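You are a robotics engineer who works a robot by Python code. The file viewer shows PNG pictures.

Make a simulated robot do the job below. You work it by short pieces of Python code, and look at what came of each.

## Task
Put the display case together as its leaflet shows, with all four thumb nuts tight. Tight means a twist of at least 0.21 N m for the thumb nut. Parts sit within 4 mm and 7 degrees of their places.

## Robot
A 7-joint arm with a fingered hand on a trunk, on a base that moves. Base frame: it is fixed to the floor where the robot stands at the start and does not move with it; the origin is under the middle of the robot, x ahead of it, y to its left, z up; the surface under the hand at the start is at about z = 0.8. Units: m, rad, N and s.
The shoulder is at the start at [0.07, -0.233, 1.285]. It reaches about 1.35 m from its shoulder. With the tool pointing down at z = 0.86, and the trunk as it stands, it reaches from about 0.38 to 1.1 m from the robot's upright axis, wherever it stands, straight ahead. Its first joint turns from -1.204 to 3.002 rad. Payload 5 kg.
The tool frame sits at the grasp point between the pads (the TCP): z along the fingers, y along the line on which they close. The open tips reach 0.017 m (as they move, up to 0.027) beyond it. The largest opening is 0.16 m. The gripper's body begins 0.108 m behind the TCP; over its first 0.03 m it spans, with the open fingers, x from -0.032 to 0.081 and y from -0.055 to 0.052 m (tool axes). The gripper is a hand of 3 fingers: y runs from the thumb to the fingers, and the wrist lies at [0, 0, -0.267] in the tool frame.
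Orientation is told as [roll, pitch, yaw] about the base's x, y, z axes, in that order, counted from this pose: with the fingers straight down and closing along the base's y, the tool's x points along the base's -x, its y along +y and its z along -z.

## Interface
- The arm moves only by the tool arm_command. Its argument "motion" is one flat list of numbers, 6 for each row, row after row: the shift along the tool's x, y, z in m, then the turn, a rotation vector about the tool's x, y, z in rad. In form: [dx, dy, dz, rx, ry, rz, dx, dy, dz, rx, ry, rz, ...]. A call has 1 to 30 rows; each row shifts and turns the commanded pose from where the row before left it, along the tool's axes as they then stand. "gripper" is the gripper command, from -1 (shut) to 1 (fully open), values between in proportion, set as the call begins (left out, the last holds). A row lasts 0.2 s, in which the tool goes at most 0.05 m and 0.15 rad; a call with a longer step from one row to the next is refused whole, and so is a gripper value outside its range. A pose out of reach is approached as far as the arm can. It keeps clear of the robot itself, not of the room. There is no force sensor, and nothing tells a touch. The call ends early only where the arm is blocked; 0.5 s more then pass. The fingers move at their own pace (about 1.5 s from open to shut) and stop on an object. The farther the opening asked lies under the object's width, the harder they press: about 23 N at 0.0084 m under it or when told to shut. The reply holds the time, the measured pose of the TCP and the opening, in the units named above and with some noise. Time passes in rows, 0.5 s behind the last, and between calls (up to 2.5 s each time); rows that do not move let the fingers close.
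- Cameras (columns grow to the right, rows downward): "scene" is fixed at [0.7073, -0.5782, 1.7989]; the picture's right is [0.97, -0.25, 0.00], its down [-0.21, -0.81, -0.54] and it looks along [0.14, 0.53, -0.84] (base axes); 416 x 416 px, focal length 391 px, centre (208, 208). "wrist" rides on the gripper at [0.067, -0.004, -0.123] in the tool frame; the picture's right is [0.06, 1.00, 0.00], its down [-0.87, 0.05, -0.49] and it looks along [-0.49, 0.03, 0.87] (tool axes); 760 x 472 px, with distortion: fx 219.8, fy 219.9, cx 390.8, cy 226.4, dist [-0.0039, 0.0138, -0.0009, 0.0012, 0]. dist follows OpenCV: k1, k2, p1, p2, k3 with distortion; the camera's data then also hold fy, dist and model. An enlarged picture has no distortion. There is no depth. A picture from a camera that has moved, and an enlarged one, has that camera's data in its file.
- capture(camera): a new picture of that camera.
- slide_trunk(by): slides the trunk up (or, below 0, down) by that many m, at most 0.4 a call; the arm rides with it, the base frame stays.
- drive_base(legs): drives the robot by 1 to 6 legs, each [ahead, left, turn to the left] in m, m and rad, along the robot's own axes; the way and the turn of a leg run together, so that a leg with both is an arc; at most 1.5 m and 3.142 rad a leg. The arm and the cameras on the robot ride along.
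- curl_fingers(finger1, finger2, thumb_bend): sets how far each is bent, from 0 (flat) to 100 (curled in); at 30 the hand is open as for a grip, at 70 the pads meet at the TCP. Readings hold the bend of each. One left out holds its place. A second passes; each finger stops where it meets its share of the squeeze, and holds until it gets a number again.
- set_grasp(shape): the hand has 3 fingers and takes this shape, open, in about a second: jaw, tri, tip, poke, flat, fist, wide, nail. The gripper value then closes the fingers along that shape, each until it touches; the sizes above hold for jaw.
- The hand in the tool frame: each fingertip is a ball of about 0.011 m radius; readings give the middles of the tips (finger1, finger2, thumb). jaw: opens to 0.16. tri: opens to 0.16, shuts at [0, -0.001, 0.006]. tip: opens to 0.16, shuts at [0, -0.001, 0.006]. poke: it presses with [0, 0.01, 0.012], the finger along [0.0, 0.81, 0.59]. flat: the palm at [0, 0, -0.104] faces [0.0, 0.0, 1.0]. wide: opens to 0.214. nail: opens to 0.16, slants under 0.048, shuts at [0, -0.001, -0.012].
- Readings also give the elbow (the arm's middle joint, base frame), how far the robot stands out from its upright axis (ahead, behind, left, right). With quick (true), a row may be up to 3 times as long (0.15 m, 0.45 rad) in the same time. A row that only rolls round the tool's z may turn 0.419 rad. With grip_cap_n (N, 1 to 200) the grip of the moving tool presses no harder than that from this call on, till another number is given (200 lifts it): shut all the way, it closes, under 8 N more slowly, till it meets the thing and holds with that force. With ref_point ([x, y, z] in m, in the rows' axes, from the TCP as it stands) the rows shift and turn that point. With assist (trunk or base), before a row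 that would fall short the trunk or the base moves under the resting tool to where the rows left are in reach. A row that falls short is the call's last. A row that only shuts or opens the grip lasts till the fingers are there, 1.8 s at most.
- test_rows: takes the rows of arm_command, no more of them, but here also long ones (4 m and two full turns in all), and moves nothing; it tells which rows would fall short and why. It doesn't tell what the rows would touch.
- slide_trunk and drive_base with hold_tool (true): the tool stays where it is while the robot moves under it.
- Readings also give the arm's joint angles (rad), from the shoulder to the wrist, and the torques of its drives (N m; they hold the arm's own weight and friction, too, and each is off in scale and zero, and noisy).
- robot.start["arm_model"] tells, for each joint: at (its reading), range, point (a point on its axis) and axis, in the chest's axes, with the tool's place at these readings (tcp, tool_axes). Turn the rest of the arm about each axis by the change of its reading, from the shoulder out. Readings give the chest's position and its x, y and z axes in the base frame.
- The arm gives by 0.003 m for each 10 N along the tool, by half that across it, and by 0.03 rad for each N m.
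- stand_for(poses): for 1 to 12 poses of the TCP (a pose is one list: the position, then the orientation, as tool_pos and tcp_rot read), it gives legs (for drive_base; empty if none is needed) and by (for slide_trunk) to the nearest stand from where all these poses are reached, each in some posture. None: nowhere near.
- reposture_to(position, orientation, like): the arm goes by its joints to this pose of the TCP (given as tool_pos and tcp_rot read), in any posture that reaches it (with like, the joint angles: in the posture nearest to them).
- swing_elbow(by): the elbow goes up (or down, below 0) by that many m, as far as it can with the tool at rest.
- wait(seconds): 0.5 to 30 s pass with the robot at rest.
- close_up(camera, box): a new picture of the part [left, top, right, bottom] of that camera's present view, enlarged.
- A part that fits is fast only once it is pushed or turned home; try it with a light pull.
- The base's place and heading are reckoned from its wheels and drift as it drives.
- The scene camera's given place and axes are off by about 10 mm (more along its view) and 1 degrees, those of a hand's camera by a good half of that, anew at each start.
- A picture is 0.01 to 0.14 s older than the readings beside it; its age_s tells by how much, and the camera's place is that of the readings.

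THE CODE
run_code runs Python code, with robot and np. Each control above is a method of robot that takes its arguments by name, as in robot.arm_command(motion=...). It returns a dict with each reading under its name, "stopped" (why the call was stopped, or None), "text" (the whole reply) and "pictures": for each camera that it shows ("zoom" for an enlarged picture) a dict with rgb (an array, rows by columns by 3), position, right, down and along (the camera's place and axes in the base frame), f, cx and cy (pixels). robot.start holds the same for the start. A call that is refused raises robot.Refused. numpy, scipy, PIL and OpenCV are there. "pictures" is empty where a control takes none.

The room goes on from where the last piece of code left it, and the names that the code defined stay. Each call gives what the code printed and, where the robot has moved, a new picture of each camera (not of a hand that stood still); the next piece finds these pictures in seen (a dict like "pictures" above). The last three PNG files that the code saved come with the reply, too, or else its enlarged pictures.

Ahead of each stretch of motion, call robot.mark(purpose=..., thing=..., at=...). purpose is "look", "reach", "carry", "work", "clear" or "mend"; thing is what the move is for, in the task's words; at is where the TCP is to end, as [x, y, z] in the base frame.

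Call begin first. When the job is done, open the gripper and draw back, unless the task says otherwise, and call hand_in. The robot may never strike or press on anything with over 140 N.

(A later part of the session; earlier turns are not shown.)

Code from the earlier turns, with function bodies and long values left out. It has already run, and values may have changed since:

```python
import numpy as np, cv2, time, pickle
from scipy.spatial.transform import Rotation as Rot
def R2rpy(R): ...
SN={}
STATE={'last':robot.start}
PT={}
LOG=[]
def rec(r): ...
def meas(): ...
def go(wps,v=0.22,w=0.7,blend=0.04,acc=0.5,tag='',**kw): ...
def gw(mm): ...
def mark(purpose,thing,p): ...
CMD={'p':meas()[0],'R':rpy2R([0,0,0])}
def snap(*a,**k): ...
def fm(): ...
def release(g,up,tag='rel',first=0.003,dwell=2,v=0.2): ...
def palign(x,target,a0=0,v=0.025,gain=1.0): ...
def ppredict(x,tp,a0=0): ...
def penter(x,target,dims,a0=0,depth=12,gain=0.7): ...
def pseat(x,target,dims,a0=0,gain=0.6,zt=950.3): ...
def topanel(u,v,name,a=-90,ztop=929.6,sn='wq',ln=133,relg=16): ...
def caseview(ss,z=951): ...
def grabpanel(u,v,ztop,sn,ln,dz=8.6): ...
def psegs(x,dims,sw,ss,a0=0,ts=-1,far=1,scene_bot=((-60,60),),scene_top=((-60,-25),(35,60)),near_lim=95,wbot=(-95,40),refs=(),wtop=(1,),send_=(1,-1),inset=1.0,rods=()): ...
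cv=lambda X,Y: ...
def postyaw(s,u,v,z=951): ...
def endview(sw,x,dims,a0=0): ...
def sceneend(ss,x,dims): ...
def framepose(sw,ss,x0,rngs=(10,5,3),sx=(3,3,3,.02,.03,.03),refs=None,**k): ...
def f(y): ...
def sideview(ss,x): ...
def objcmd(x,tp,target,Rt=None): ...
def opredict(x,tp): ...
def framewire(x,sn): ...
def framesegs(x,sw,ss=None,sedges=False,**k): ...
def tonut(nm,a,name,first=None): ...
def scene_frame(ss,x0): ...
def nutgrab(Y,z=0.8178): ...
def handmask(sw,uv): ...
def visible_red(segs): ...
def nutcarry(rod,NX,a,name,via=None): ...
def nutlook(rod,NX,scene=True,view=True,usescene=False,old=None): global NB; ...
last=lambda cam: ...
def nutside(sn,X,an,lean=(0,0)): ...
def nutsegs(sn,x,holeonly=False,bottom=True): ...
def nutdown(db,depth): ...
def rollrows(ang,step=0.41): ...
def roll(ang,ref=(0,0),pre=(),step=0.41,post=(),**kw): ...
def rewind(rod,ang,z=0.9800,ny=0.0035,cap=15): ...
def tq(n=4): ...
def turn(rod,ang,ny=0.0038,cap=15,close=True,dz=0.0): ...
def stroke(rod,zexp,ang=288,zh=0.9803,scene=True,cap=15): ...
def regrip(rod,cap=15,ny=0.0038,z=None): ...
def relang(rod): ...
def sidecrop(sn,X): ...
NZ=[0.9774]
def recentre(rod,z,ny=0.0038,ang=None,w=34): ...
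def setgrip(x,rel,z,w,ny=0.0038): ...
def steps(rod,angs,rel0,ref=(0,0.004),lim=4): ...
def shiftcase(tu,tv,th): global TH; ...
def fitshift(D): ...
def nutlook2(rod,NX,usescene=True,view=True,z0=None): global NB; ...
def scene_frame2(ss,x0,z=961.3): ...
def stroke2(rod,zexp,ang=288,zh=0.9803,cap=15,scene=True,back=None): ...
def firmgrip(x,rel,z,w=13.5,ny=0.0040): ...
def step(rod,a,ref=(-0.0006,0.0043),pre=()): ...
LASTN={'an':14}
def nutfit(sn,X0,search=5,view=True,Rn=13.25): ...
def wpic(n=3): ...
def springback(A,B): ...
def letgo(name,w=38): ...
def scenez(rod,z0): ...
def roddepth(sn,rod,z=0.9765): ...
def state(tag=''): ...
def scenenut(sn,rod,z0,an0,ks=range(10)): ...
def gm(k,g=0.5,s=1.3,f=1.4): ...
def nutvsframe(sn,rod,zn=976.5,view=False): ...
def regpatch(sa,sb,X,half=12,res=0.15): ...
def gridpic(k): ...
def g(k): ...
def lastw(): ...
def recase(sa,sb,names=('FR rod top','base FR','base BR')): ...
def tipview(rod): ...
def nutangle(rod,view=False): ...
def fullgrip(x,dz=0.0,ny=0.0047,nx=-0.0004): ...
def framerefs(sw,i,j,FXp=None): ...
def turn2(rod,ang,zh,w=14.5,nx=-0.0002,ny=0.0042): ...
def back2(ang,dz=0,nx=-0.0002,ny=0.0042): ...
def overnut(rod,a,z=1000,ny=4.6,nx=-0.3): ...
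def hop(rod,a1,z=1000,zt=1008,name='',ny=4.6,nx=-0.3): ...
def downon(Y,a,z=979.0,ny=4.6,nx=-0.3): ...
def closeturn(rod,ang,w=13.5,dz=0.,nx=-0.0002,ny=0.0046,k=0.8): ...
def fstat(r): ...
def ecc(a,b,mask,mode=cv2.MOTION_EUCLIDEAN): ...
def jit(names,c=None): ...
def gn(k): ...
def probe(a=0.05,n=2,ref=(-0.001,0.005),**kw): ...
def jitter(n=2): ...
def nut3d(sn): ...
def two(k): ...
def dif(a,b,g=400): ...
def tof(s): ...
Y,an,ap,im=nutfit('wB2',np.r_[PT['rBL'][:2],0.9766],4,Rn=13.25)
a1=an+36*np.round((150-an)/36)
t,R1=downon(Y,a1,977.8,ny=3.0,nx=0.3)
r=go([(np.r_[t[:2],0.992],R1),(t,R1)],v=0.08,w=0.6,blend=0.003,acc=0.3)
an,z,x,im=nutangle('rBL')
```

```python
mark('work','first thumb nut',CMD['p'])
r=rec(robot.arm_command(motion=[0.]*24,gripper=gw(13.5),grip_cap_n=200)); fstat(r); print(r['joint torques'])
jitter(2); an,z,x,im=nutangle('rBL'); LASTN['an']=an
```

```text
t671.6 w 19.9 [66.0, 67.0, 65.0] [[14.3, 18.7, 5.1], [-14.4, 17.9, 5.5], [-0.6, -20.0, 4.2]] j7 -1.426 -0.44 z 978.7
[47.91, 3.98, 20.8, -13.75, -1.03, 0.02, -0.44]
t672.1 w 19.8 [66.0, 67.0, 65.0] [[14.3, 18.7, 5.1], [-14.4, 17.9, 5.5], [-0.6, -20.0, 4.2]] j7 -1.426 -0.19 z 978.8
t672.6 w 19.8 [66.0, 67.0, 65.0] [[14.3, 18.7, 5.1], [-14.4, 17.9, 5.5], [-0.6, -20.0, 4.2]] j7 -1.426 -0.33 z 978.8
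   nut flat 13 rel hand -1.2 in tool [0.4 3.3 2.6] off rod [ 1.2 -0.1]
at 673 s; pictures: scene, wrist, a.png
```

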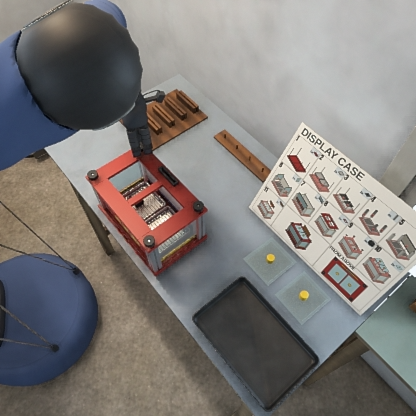

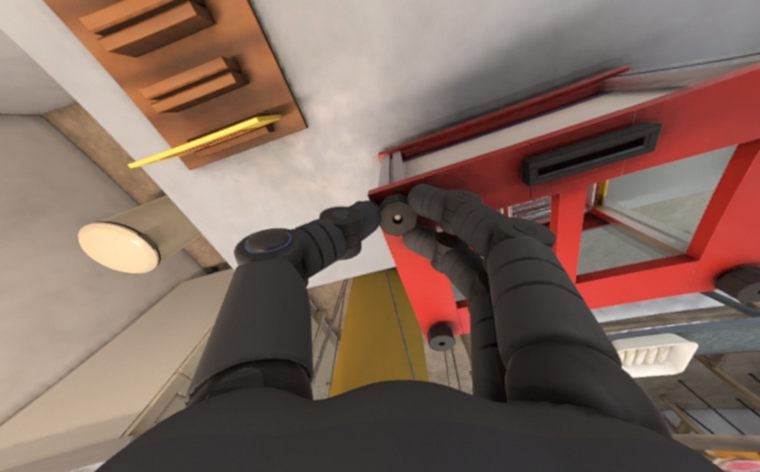

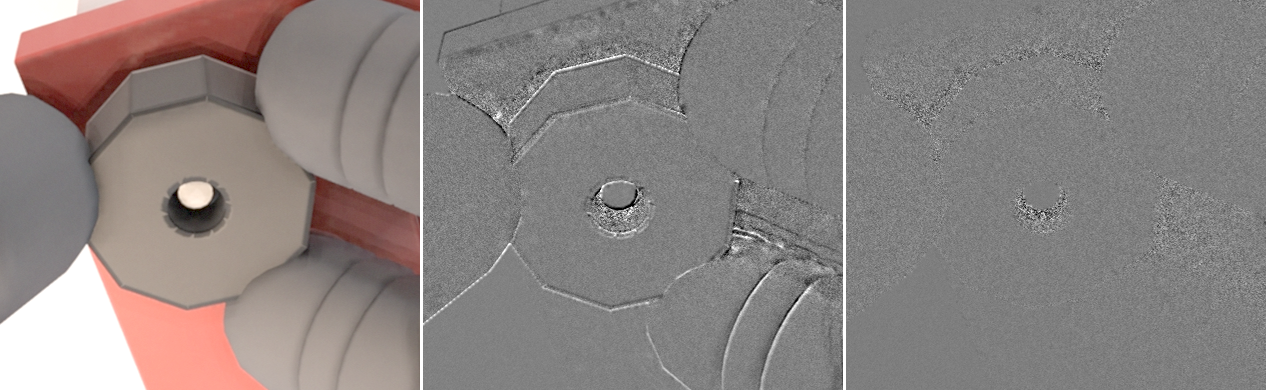

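```python
tot=0
for i in range(5):
    s,t7,im=step('rBL',0.47,(0.0002,0.0036)); tot+=27-s; fstat(STATE['last']); print('   total',round(tot))
    if s>10 or t7>0.0 or STATE['last']['gripper_width']<0.0175: break
tipview('rBL')
```

```text
roll t673.9 tcp [-125.9   77.4  979. ] a 131.19 zdir(u,v) [-0.9 -3.5] | err [-2.6 -1.7  1.2] [-3.5  0.9  2. ] | w 18.8 q [ 2.04  0.22 -2.01  2.02 -1.08  0.27 -0.97]
   tq [48.89, -0.29, 24.32, -13.47, -0.53, -0.24, -0.34] [[15.3, 17.7, 5.6], [-15.0, 18.7, 5.7], [-0.6, -20.0, 4.2]]
   nut flat -4 rel hand 8.8 in tool [-1.   3.5  3.5] off rod [ 0.5 -0.9]
   hand turned 27.0, slip 10.0, j7 -0.34
t673.9 w 18.8 [66.0, 66.0, 65.0] [[15.3, 17.7, 5.6], [-15.0, 18.7, 5.7], [-0.6, -20.0, 4.2]] j7 -0.97 -0.34 z 979.0
   total 17
roll t675.0 tcp [-125.3   78.6  980.8] a 104.60 zdir(u,v) [-5.1 -0.3] | err [-3.5 -1.4  3. ] [-0.3  5.1  8. ] | w 19.0 q [ 2.01  0.23 -1.98  2.02 -1.12  0.26 -0.52]
   tq [47.8, 1.03, 24.64, -10.53, -0.36, 0.2, 0.0] [[15.1, 17.8, 5.0], [-15.0, 18.7, 5.7], [-0.6, -20.0, 4.2]]
   nut flat 12 rel hand 15.5 in tool [-1.2  3.1  3.7] off rod [-0.6 -0.1]
   hand turned 26.7, slip 6.7, j7 0.00
t675.0 w 19.0 [67.0, 66.0, 65.0] [[15.1, 17.8, 5.0], [-15.0, 18.7, 5.7], [-0.6, -20.0, 4.2]] j7 -0.517 0.0 z 980.8
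   total 37
roll t676.1 tcp [-123.    78.4  979.3] a 77.67 zdir(u,v) [-1.   0.2] | err [-2.8 -1.7  1.5] [0.2 1.  8. ] | w 19.4 q [ 1.98  0.25 -1.94  2.02 -1.16  0.25 -0.06]
   tq [50.88, 1.54, 24.71, -11.26, -1.14, -0.33, -0.15] [[14.2, 17.5, 5.1], [-14.5, 20.1, 5.5], [0.9, -18.8, 3.2]]
   nut flat -9 rel hand -14.7 in tool [-1.5  3.8  2.9] off rod [-0.7  0.4]
   hand turned 26.9, slip 5.9, j7 -0.15
t676.1 w 19.4 [67.0, 65.0, 65.0] [[14.2, 17.5, 5.1], [-14.5, 20.1, 5.5], [0.9, -18.8, 3.2]] j7 -0.061 -0.15 z 979.3
   total 59
roll t677.2 tcp [-120.5   77.   979.8] a 50.69 zdir(u,v) [-1.8 -3.7] | err [-1.9 -2.4  2. ] [-3.7  1.8  7. ] | w 19.5 q [ 1.96  0.26 -1.91  2.02 -1.2   0.24  0.4 ]
   tq [49.82, 0.82, 25.56, -10.58, -0.59, -0.42, -0.33] [[14.2, 17.5, 5.1], [-15.4, 20.7, 6.3], [0.9, -18.8, 3.2]]
   nut flat 6 rel hand -8.7 in tool [-1.8  4.4  2.8] off rod [ 0.1 -0. ]
   hand turned 27.0, slip 6.0, j7 -0.33
t677.2 w 19.5 [67.0, 65.0, 66.0] [[14.2, 17.5, 5.1], [-15.4, 20.7, 6.3], [0.9, -18.8, 3.2]] j7 0.401 -0.33 z 979.8
   total 80
roll t678.4 tcp [-120.7   74.4  979.4] a 23.76 zdir(u,v) [-2.2 -7.5] | err [-3.2 -3.7  1.6] [-7.5  2.2  7. ] | w 15.4 q [ 1.93  0.27 -1.88  2.02 -1.24  0.23  0.87]
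   tq [51.35, -0.37, 29.11, -13.97, 0.42, -1.46, -0.12] [[14.8, 11.9, 4.4], [-14.9, 18.8, 5.7], [-0.4, -17.3, 3.7]]
   nut flat 7 rel hand -16.7 in tool [-2.5  4.9  3.1] off rod [-0.3 -0.1]
   hand turned 27.0, slip 28.0, j7 -0.12
t678.4 w 15.4 [70.0, 66.0, 67.0] [[14.8, 11.9, 4.4], [-14.9, 18.8, 5.7], [-0.4, -17.3, 3.7]] j7 0.866 -0.12 z 979.4
   total 79
at 678 s; pictures: scene, wrist, a.png
```

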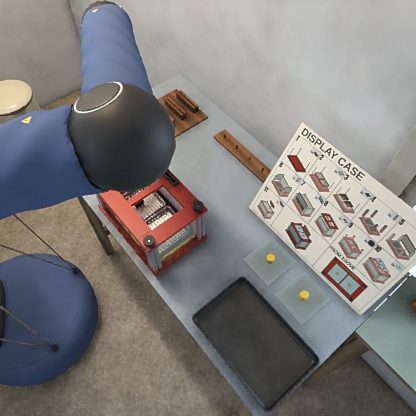

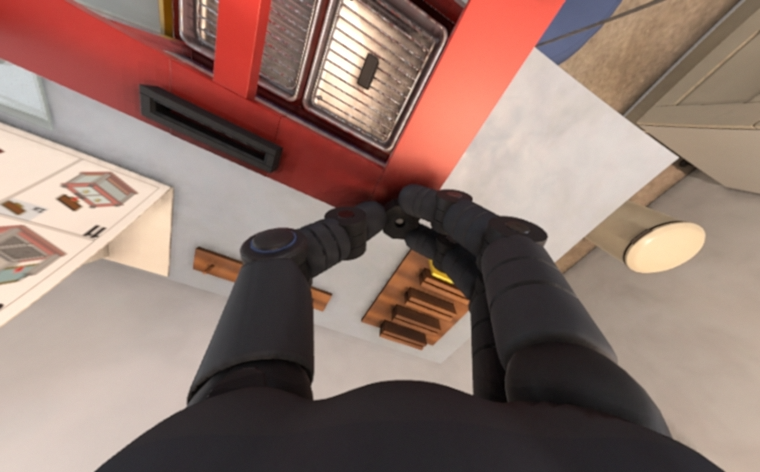

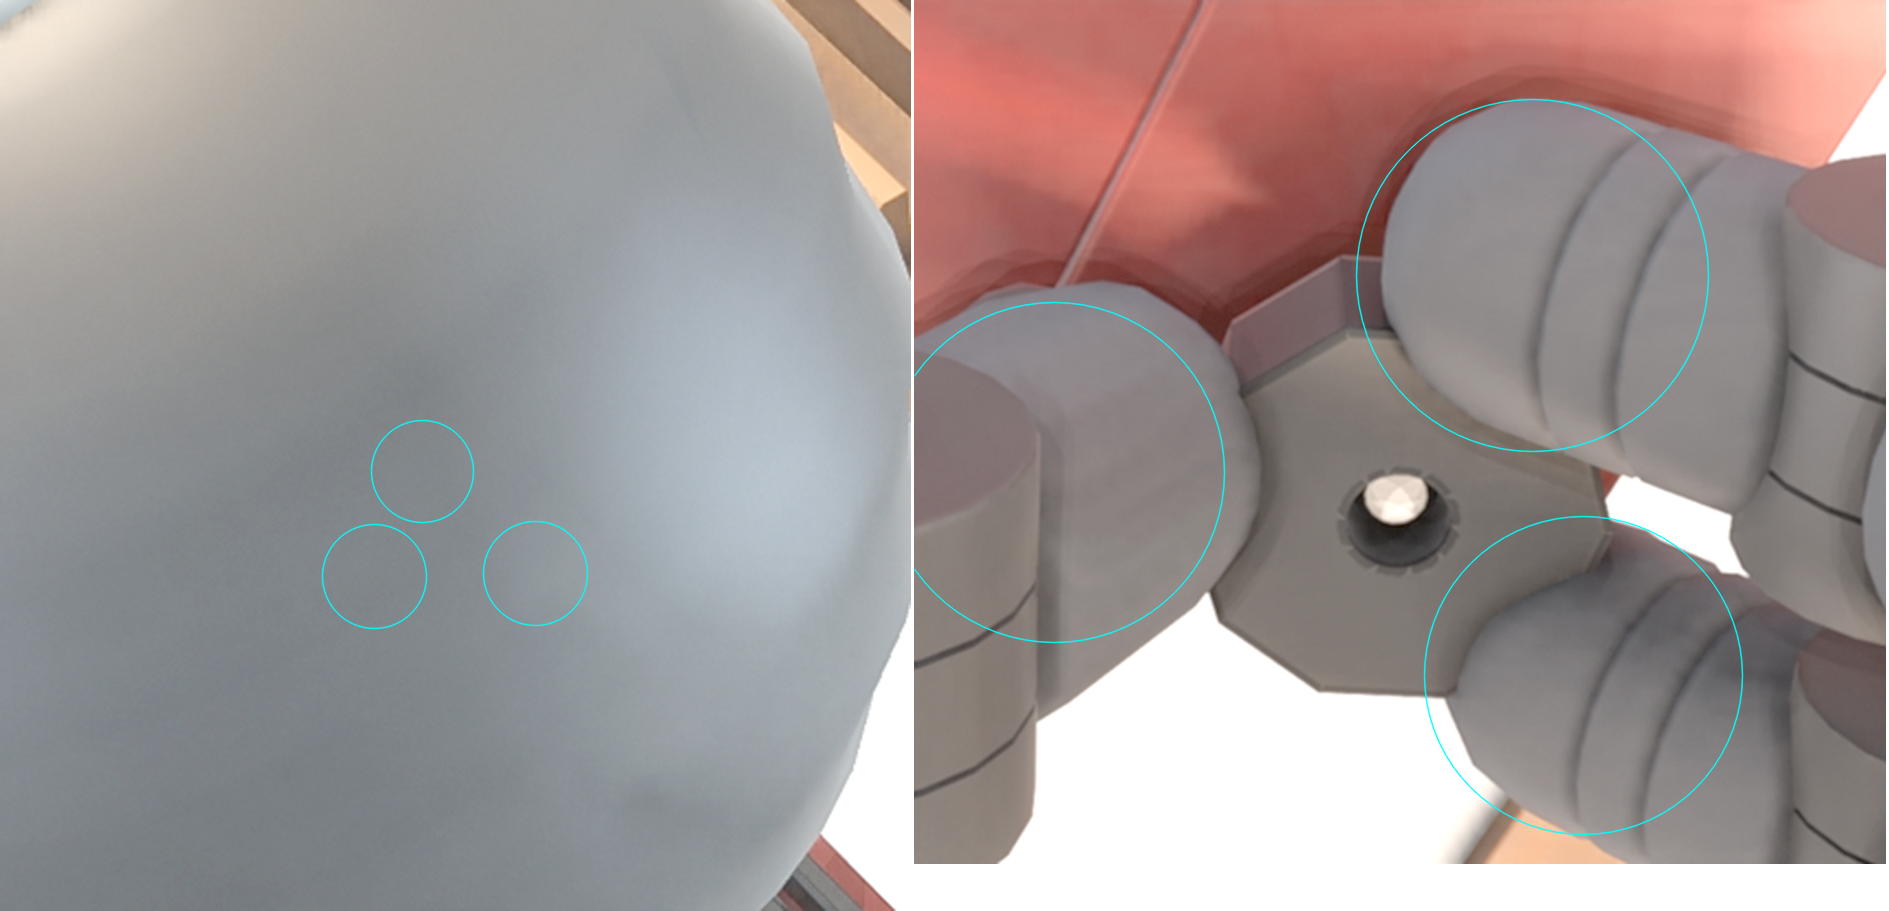

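```python
q0=STATE['last']['joint angles']
A,B=letgo('first thumb nut',36); q1=STATE['last']['joint angles']; print(np.round((np.array(q1)-q0)*1e3))
an,z,x,im=nutangle('rBL'); h=roddepth(lastw(),'rBL'); print(h[:5]); fstat(STATE['last'])
```

```text
open t679.7 tcp [-120.4   76.8  980.2] a 23.53 zdir(u,v) [-4.3 -5.1] | err [-2.9 -1.3  2.4] [-5.1  4.3  3. ] | w 36.0 q [ 1.93  0.27 -1.87  2.02 -1.24  0.23  0.87]
   j7 -0.12 -> -0.31
   hand turned (mrad, u v z) [ 4.6  0.7 -3.6] shift [-0.   0.1  0.3] n 271 med res 0.35 => twist 0.12 N m
[ 0.  0.  2. -2.  0.  0.  3.]
   nut flat 6 rel hand -17.5 in tool [-0.8  5.5  3.3] off rod [-0.4  0.1]
(np.float64(4.0999999999999925), np.float64(0.04999999999999993), np.float64(6.453900883125144), np.float64(13.002334562359577), np.float64(23.48797314722994))
t679.7 w 36.0 [60.0, 61.0, 61.0] [[15.3, 29.9, 6.2], [-14.9, 27.6, 7.3], [-0.1, -30.2, 5.2]] j7 0.869 -0.31 z 980.2
at 680 s; pictures: scene, wrist, 2581_zoom.png, 2582_zoom.png
```

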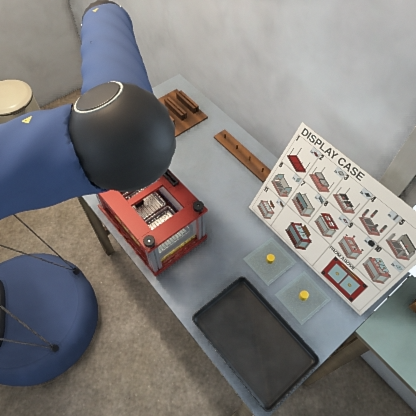

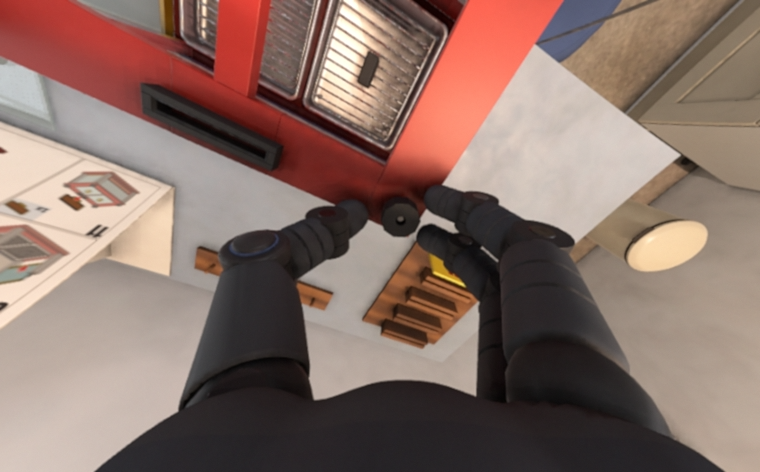

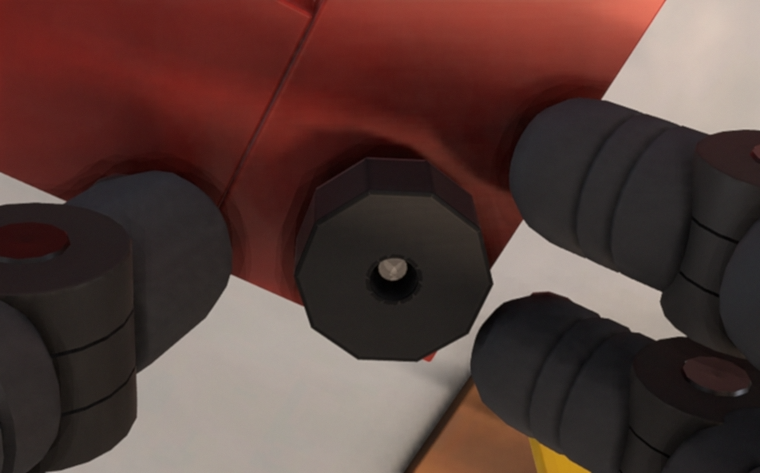

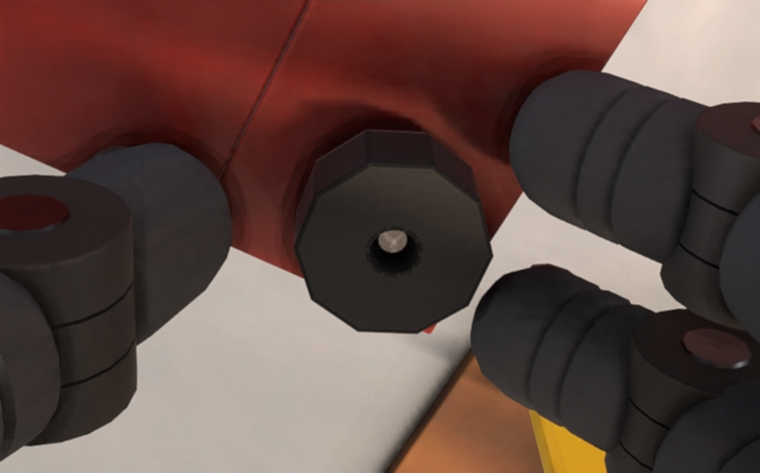

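```python
def regrip(rod,back=0,w=13.0,nx=0.8,ny=2.6,zt=979.9,wo=36):
    an,z,x,im=nutangle(rod); p,R=fm(); a0=np.degrees(R2rpy(R)[2]-TH); rel=(an-a0+18)%36-18
    ang=rel+back
    dz=float(np.clip(p[2]-zt*1e-3,-0.001,0.001))
    r=roll(-np.radians(ang),(float(x[0]),float(x[1])),post=[(float(x[0]-nx*1e-3),float(x[1]-ny*1e-3),dz,0,0,0)]); an,z,x,im=nutangle(rod); return x
x=regrip('rBL',back=36)
```

```text
nut flat 6 rel hand -17.5 in tool [-0.8  5.5  3.3] off rod [-0.4  0.1]
roll t680.8 tcp [-124.    75.9  980.3] a 42.15 zdir(u,v) [-2.2 -2. ] | err [-2.4 -3.1  2.5] [-2.   2.2  4.9] | w 36.0 q [ 1.95  0.26 -1.9   2.02 -1.21  0.23  0.56]
   tq [47.19, 0.99, 24.06, -9.36, -0.31, -0.22, -0.51] [[14.9, 28.7, 5.7], [-14.9, 27.6, 7.3], [-0.1, -30.2, 5.2]]
   nut flat 6 rel hand -0.2 in tool [0.6 2.1 3.6] off rod [ 0.1 -0.7]
at 681 s; pictures: scene, wrist, 2586_zoom.png, 2590_zoom.png, 2591_zoom.png
```

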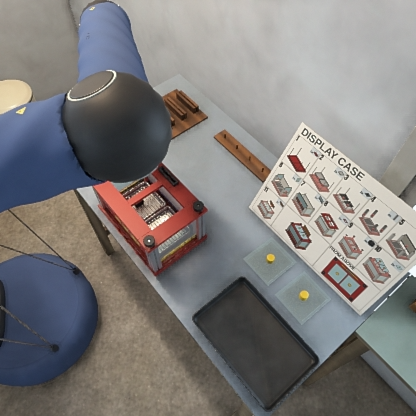

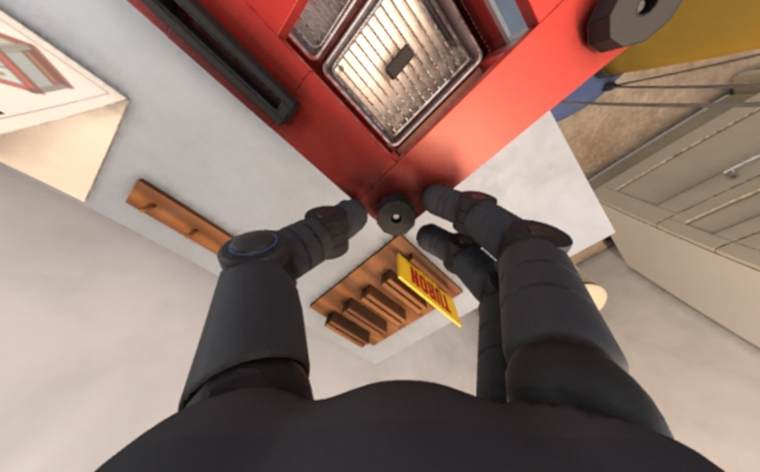

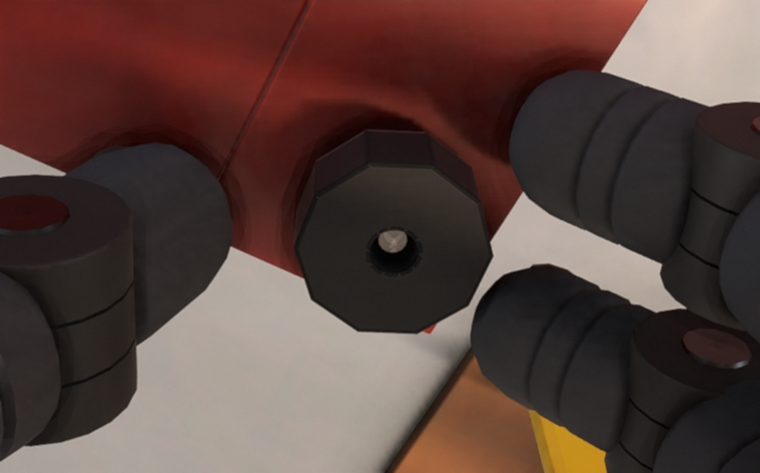

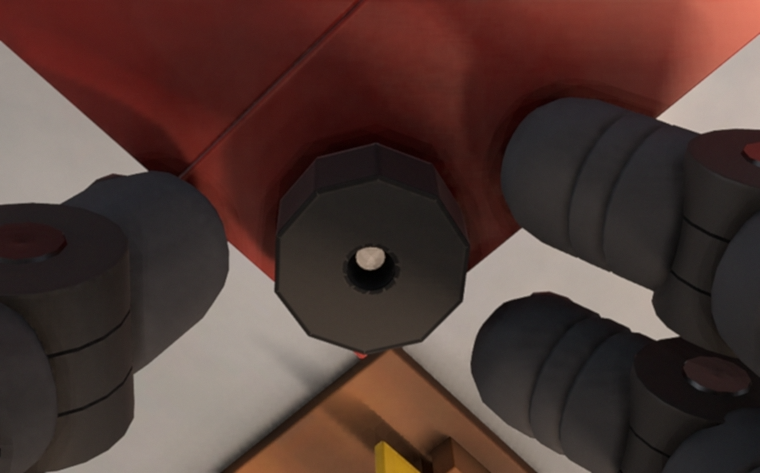

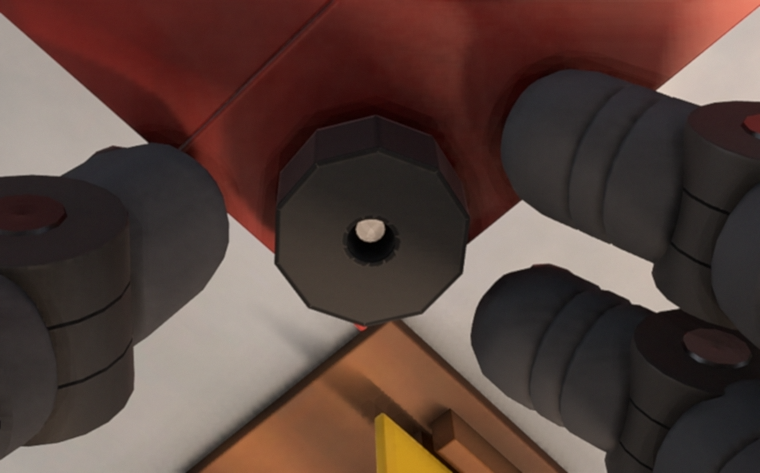

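```python
mark('work','first thumb nut',CMD['p'])
r=rec(robot.arm_command(motion=[0.]*24,gripper=gw(12.5),grip_cap_n=200)); fstat(r); print(r['joint torques'])
an,z,x,im=nutangle('rBL'); LASTN['an']=an
def slow(rod,a,n,ref):
    an0=LASTN['an']; a0=np.degrees(R2rpy(fm()[1])[2]-TH); q0=np.array(STATE['last']['joint angles'])
    r=roll(0,ref,pre=[(0,0,0,0,0,a/n)]*n); an,z,x,im=nutangle(rod); a1=np.degrees(R2rpy(fm()[1])[2]-TH)
    dh=(a0-a1)%360; LASTN['an']=an; print('   hand %.1f nut %.1f'%(dh,(an0-an+6)%36-6),'dq',np.round((np.array(r['joint angles'])-q0)*1e3)); fstat(r); return r
if r['gripper_width']>0.0185:
    r=slow('rBL',0.16,3,(0.0006,0.003))
```

```text
t682.7 w 19.2 [67.0, 67.0, 65.0] [[15.3, 18.2, 5.0], [-15.1, 17.1, 6.5], [0.4, -20.6, 4.0]] j7 0.557 -0.33 z 979.3
[50.25, 0.21, 25.54, -9.44, -0.03, 0.57, -0.33]
   nut flat 6 rel hand -0.1 in tool [0.2 2.7 3.5] off rod [-0.2 -0.4]
roll t683.8 tcp [-124.3   77.2  979.9] a 33.15 zdir(u,v) [-6.4 -6.6] | err [-3.2 -1.5  2.1] [-6.6  6.5  7.9] | w 17.9 q [ 1.94  0.26 -1.88  2.02 -1.23  0.23  0.7 ]
   tq [50.11, 0.41, 27.94, -11.01, 0.48, -0.34, -0.39] [[14.8, 17.9, 6.2], [-15.1, 17.1, 6.5], [-0.5, -19.9, 4.2]]
   nut flat 5 rel hand 7.7 in tool [-0.   3.1  3.6] off rod [-0.7  0.7]
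   hand 8.8 nut 1.0 dq [-12.   7.  14.  -1. -14.  -2. 146.]
t683.8 w 17.9 [66.0, 67.0, 65.0] [[14.8, 17.9, 6.2], [-15.1, 17.1, 6.5], [-0.5, -19.9, 4.2]] j7 0.703 -0.39 z 979.9
at 684 s; pictures: scene, wrist, 2596_zoom.png, 2600_zoom.png, 2601_zoom.png
```

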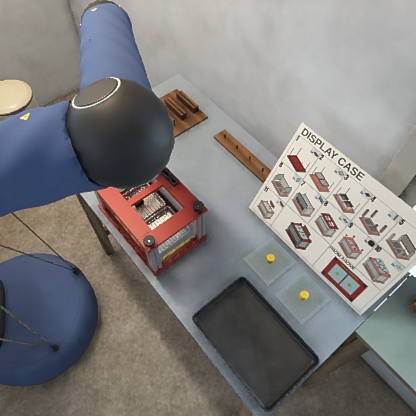

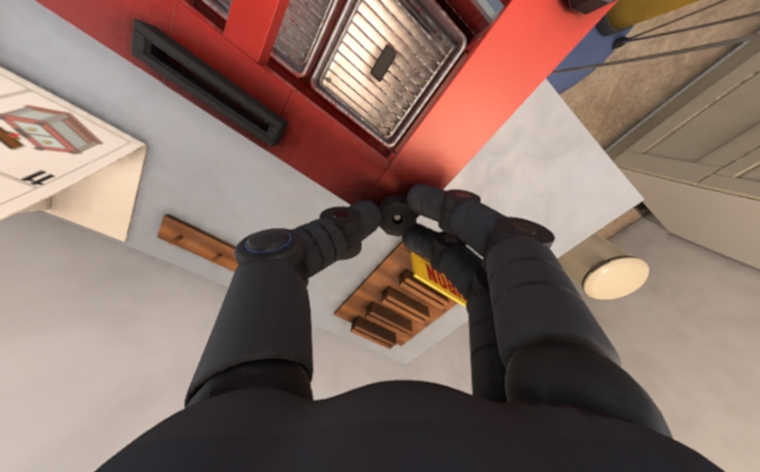

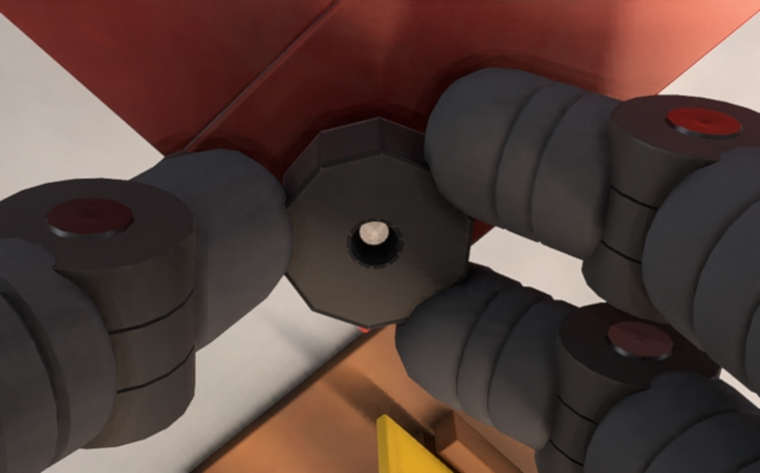

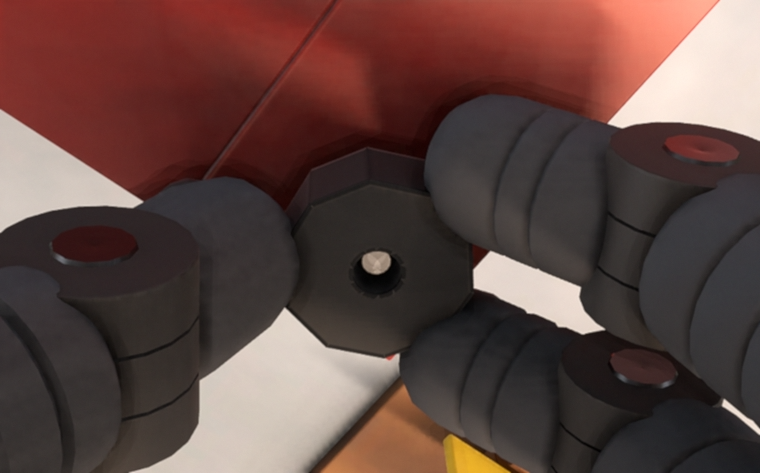

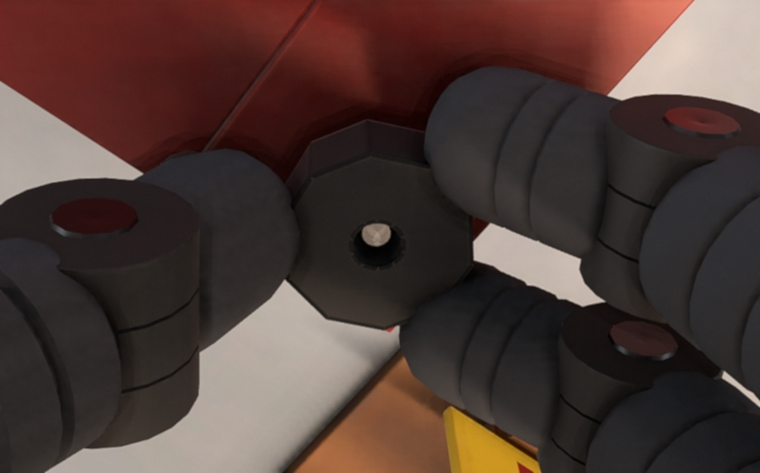

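```python
jitter(2); an,z,x,im=nutangle('rBL')
```

```text
t684.3 w 17.5 [66.0, 67.0, 65.0] [[14.8, 17.9, 6.2], [-15.1, 17.1, 6.5], [-0.5, -19.9, 4.2]] j7 0.703 -0.15 z 980.0
t684.8 w 18.0 [66.0, 67.0, 65.0] [[14.8, 17.9, 6.2], [-15.1, 17.1, 6.5], [-0.5, -19.9, 4.2]] j7 0.71 -0.22 z 979.9
   nut flat 5 rel hand 8.0 in tool [0.2 3.1 3.2] off rod [-1.2  0.2]
at 685 s; pictures: scene, wrist, a.png
```

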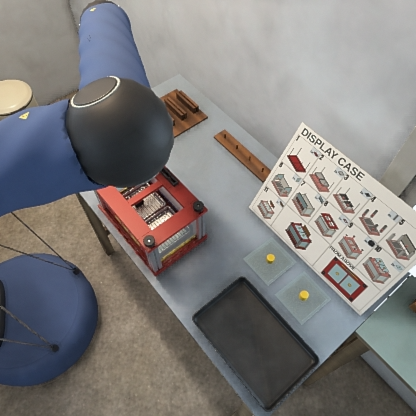

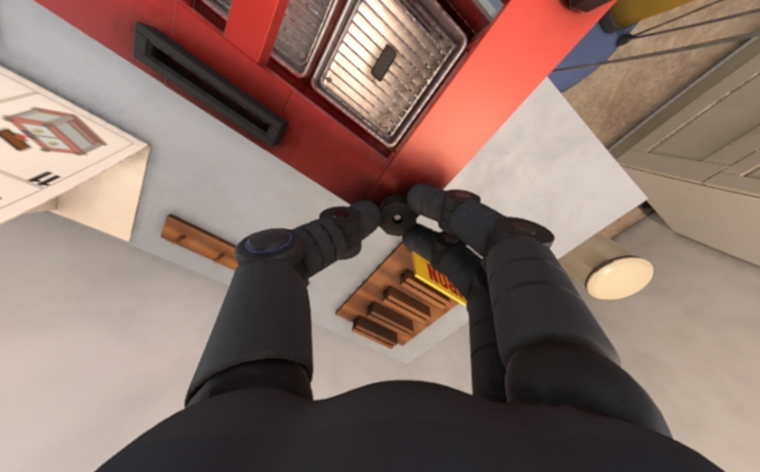

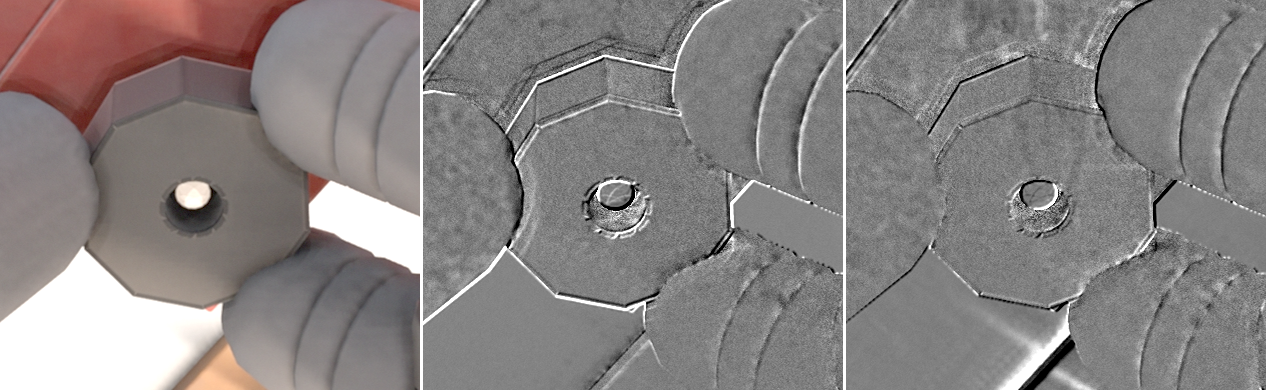

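```python
def load(rod,a,ref,nw=1):
    q0=np.array(STATE['last']['joint angles']); rp=[float(ref[0]),float(ref[1]),0.]
    r=rec(robot.arm_command(motion=[0,0,0,0,0,float(a)],ref_point=rp))
    c=CMD['p']+CMD['R']@np.array(rp); CMD['R']=CMD['R']@Rot.from_rotvec([0,0,a]).as_matrix(); CMD['p']=c-CMD['R']@np.array(rp)
    T=[r['joint torques'][6]]
    for i in range(nw): r=rec(robot.wait(seconds=0.5)); T.append(r['joint torques'][6])
    er=Rot.from_matrix(meas()[1]@CMD['R'].T).as_rotvec()[2]*1e3
    print('dq',np.round((np.array(r['joint angles'])-q0)*1e3).astype(int),'yawerr %.1f'%er,'j7',T,'twist %.2f'%(np.mean(T)+0.35),'j56',r['joint torques'][4:6],'w %.1f'%(r['gripper_width']*1e3),np.round(np.array(r['fingertips'])[:,1]*1e3,1)); return np.mean(T)+0.35
print([l['joint angles'] for l in LOG[-3:]])
for i in range(4): t=load('rBL',0.018,(0.0002,0.0031))
an,z,x,im=nutangle('rBL')
```

```text
[[1.939, 0.264, -1.883, 2.018, -1.225, 0.23, 0.703], [1.939, 0.264, -1.883, 2.018, -1.225, 0.232, 0.703], [1.941, 0.262, -1.883, 2.021, -1.227, 0.225, 0.71]]
dq [-2  2  2  0  0  0 16] yawerr 10.9 j7 [-0.23, -0.2] twist 0.13 j56 [0.48, 0.13] w 17.9 [ 17.9  17.1 -20.9]
dq [-2 -6  0 -7 -7  7 19] yawerr 6.9 j7 [-0.18, -0.12] twist 0.20 j56 [-0.02, -0.51] w 18.0 [ 17.9  18.1 -21. ]
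dq [ 0  2  1  2 -2  0 14] yawerr 8.9 j7 [-0.22, -0.28] twist 0.10 j56 [0.41, 0.09] w 17.7 [ 17.9  17.  -20.8]
dq [-1  0  2  2 -1 -7 23] yawerr 5.9 j7 [-0.2, -0.25] twist 0.12 j56 [0.26, -0.78] w 17.6 [ 17.9  18.8 -19.6]
   nut flat 4 rel hand 11.1 in tool [0.  2.9 3.3] off rod [-1.3 -0.3]
at 689 s; pictures: scene, wrist, 2622_zoom.png, 2623_zoom.png
```

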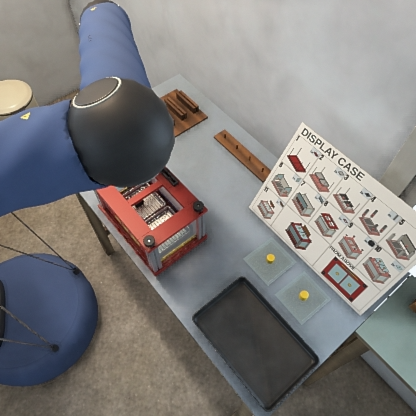

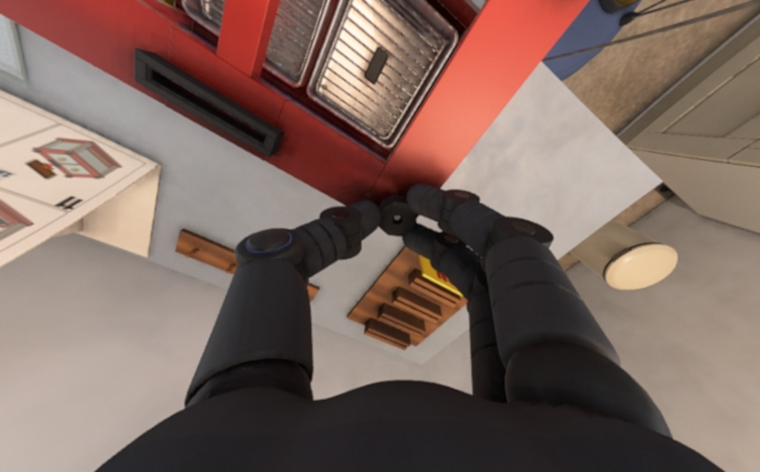

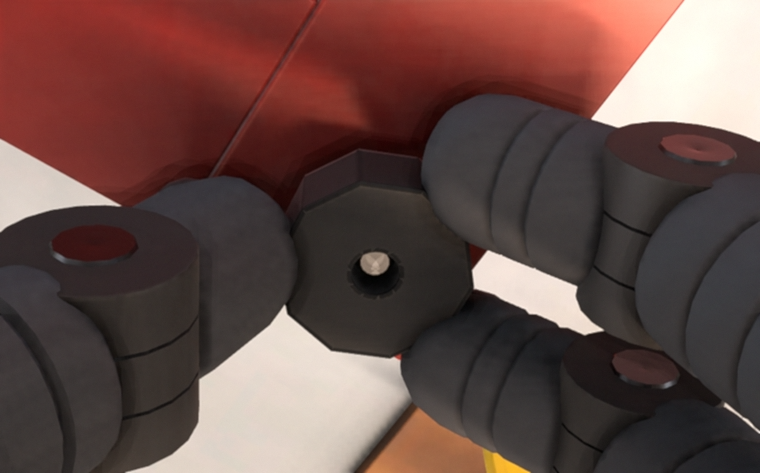

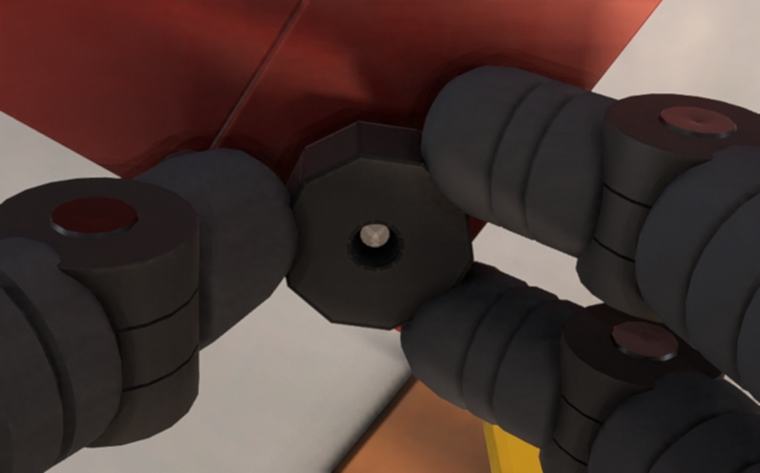

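```python
r=rec(robot.arm_command(motion=[0.]*12,gripper=gw(9.3),grip_cap_n=200)); fstat(r); print(r['joint torques'])
an,z,x,im=nutangle('rBL'); LASTN['an']=an
if r['gripper_width']>0.016:
    for i in range(3): t=load('rBL',0.03,(0.0002,0.0031))
    an,z,x,im=nutangle('rBL')
tipview('rBL')
```

```text
t689.5 w 18.5 [67.0, 67.0, 65.0] [[14.9, 17.7, 5.2], [-15.8, 16.8, 6.0], [0.3, -19.6, 4.8]] j7 0.784 -0.17 z 979.4
[50.04, -0.18, 27.71, -11.68, 0.33, -0.85, -0.17]
   nut flat 5 rel hand 12.1 in tool [-0.1  3.1  2.9] off rod [-1.3 -0.3]
dq [ 1  2 -5  0  7  4 24] yawerr 10.9 j7 [0.01, -0.14] twist 0.28 j56 [0.19, -0.5] w 18.6 [ 16.8  16.8 -19.6]
dq [-1  2  3  1 -2 -2 30] yawerr 8.9 j7 [-0.15, -0.02] twist 0.27 j56 [0.4, 0.17] w 18.6 [ 16.8  17.3 -19.6]
dq [-4  1  4  0 -2  0 28] yawerr 10.9 j7 [-0.16, -0.37] twist 0.08 j56 [0.64, 0.23] w 18.5 [ 16.8  17.3 -19.6]
   nut flat 5 rel hand 16.9 in tool [-0.3  2.8  2.8] off rod [-0.5 -0.1]
at 692 s; pictures: scene, wrist, a.png
```

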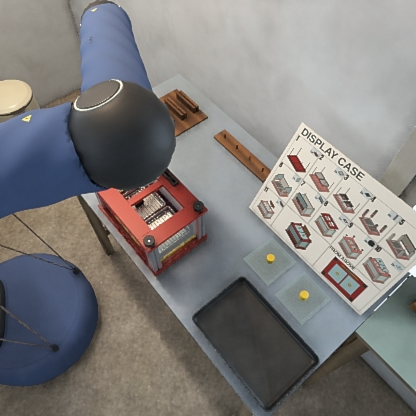

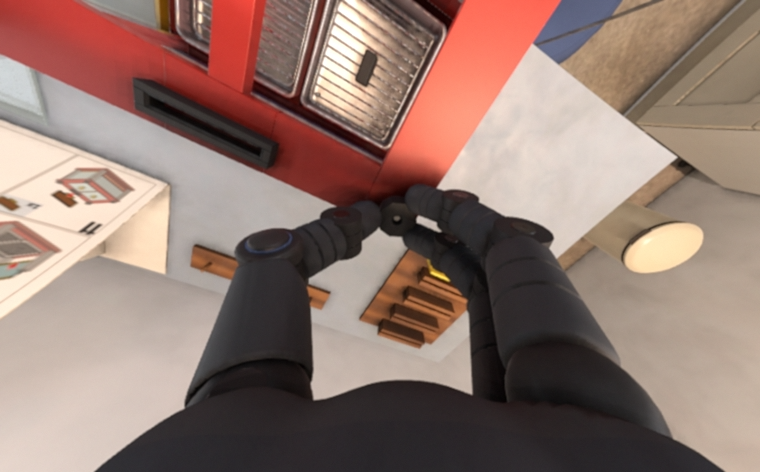

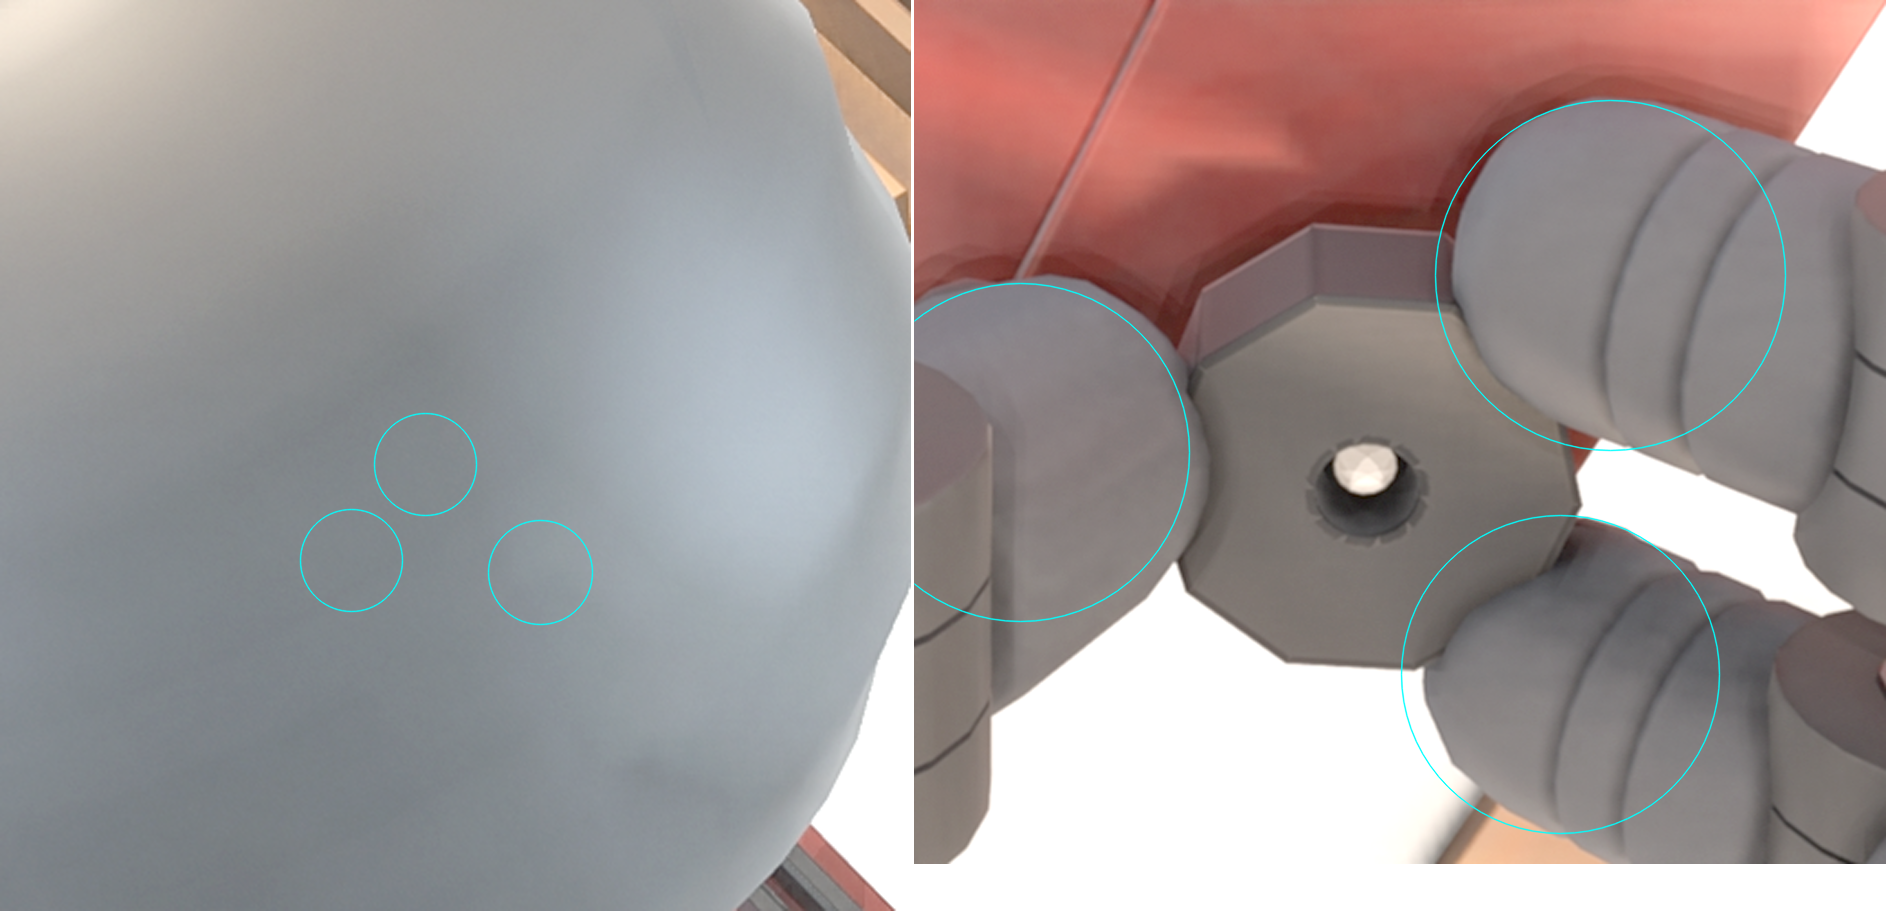

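```python
LASTN['an']=an
s,t7,im=step('rBL',0.45,(0.0012,0.0031)); fstat(STATE['last'])
r=rec(robot.wait(seconds=0.5)); fstat(r)
tipview('rBL')
```

```text
roll t693.3 tcp [-122.1   75.   978.2] a -1.63 zdir(u,v) [1.1 3. ] | err [-2.  -2.   0.4] [ 3.  -1.1 12.9] | w 16.5 q [ 1.96  0.26 -1.91  2.03 -1.2   0.23  1.32]
   tq [48.39, -1.61, 26.88, -8.76, 0.31, 0.2, -0.1] [[14.8, 13.7, 4.1], [-15.4, 15.2, 4.2], [-0.1, -16.3, 2.8]]
   nut flat -5 rel hand -3.3 in tool [1.1 3.4 1.8] off rod [-0.6 -0.6]
   hand turned 25.7, slip 15.7, j7 -0.10
t693.3 w 16.5 [69.0, 68.0, 66.0] [[14.8, 13.7, 4.1], [-15.4, 15.2, 4.2], [-0.1, -16.3, 2.8]] j7 1.323 -0.1 z 978.2
t693.8 w 16.1 [69.0, 68.0, 66.0] [[14.8, 13.7, 4.1], [-15.4, 15.2, 4.2], [0.3, -18.0, 2.3]] j7 1.326 -0.06 z 978.3
at 694 s; pictures: scene, wrist, a.png
```

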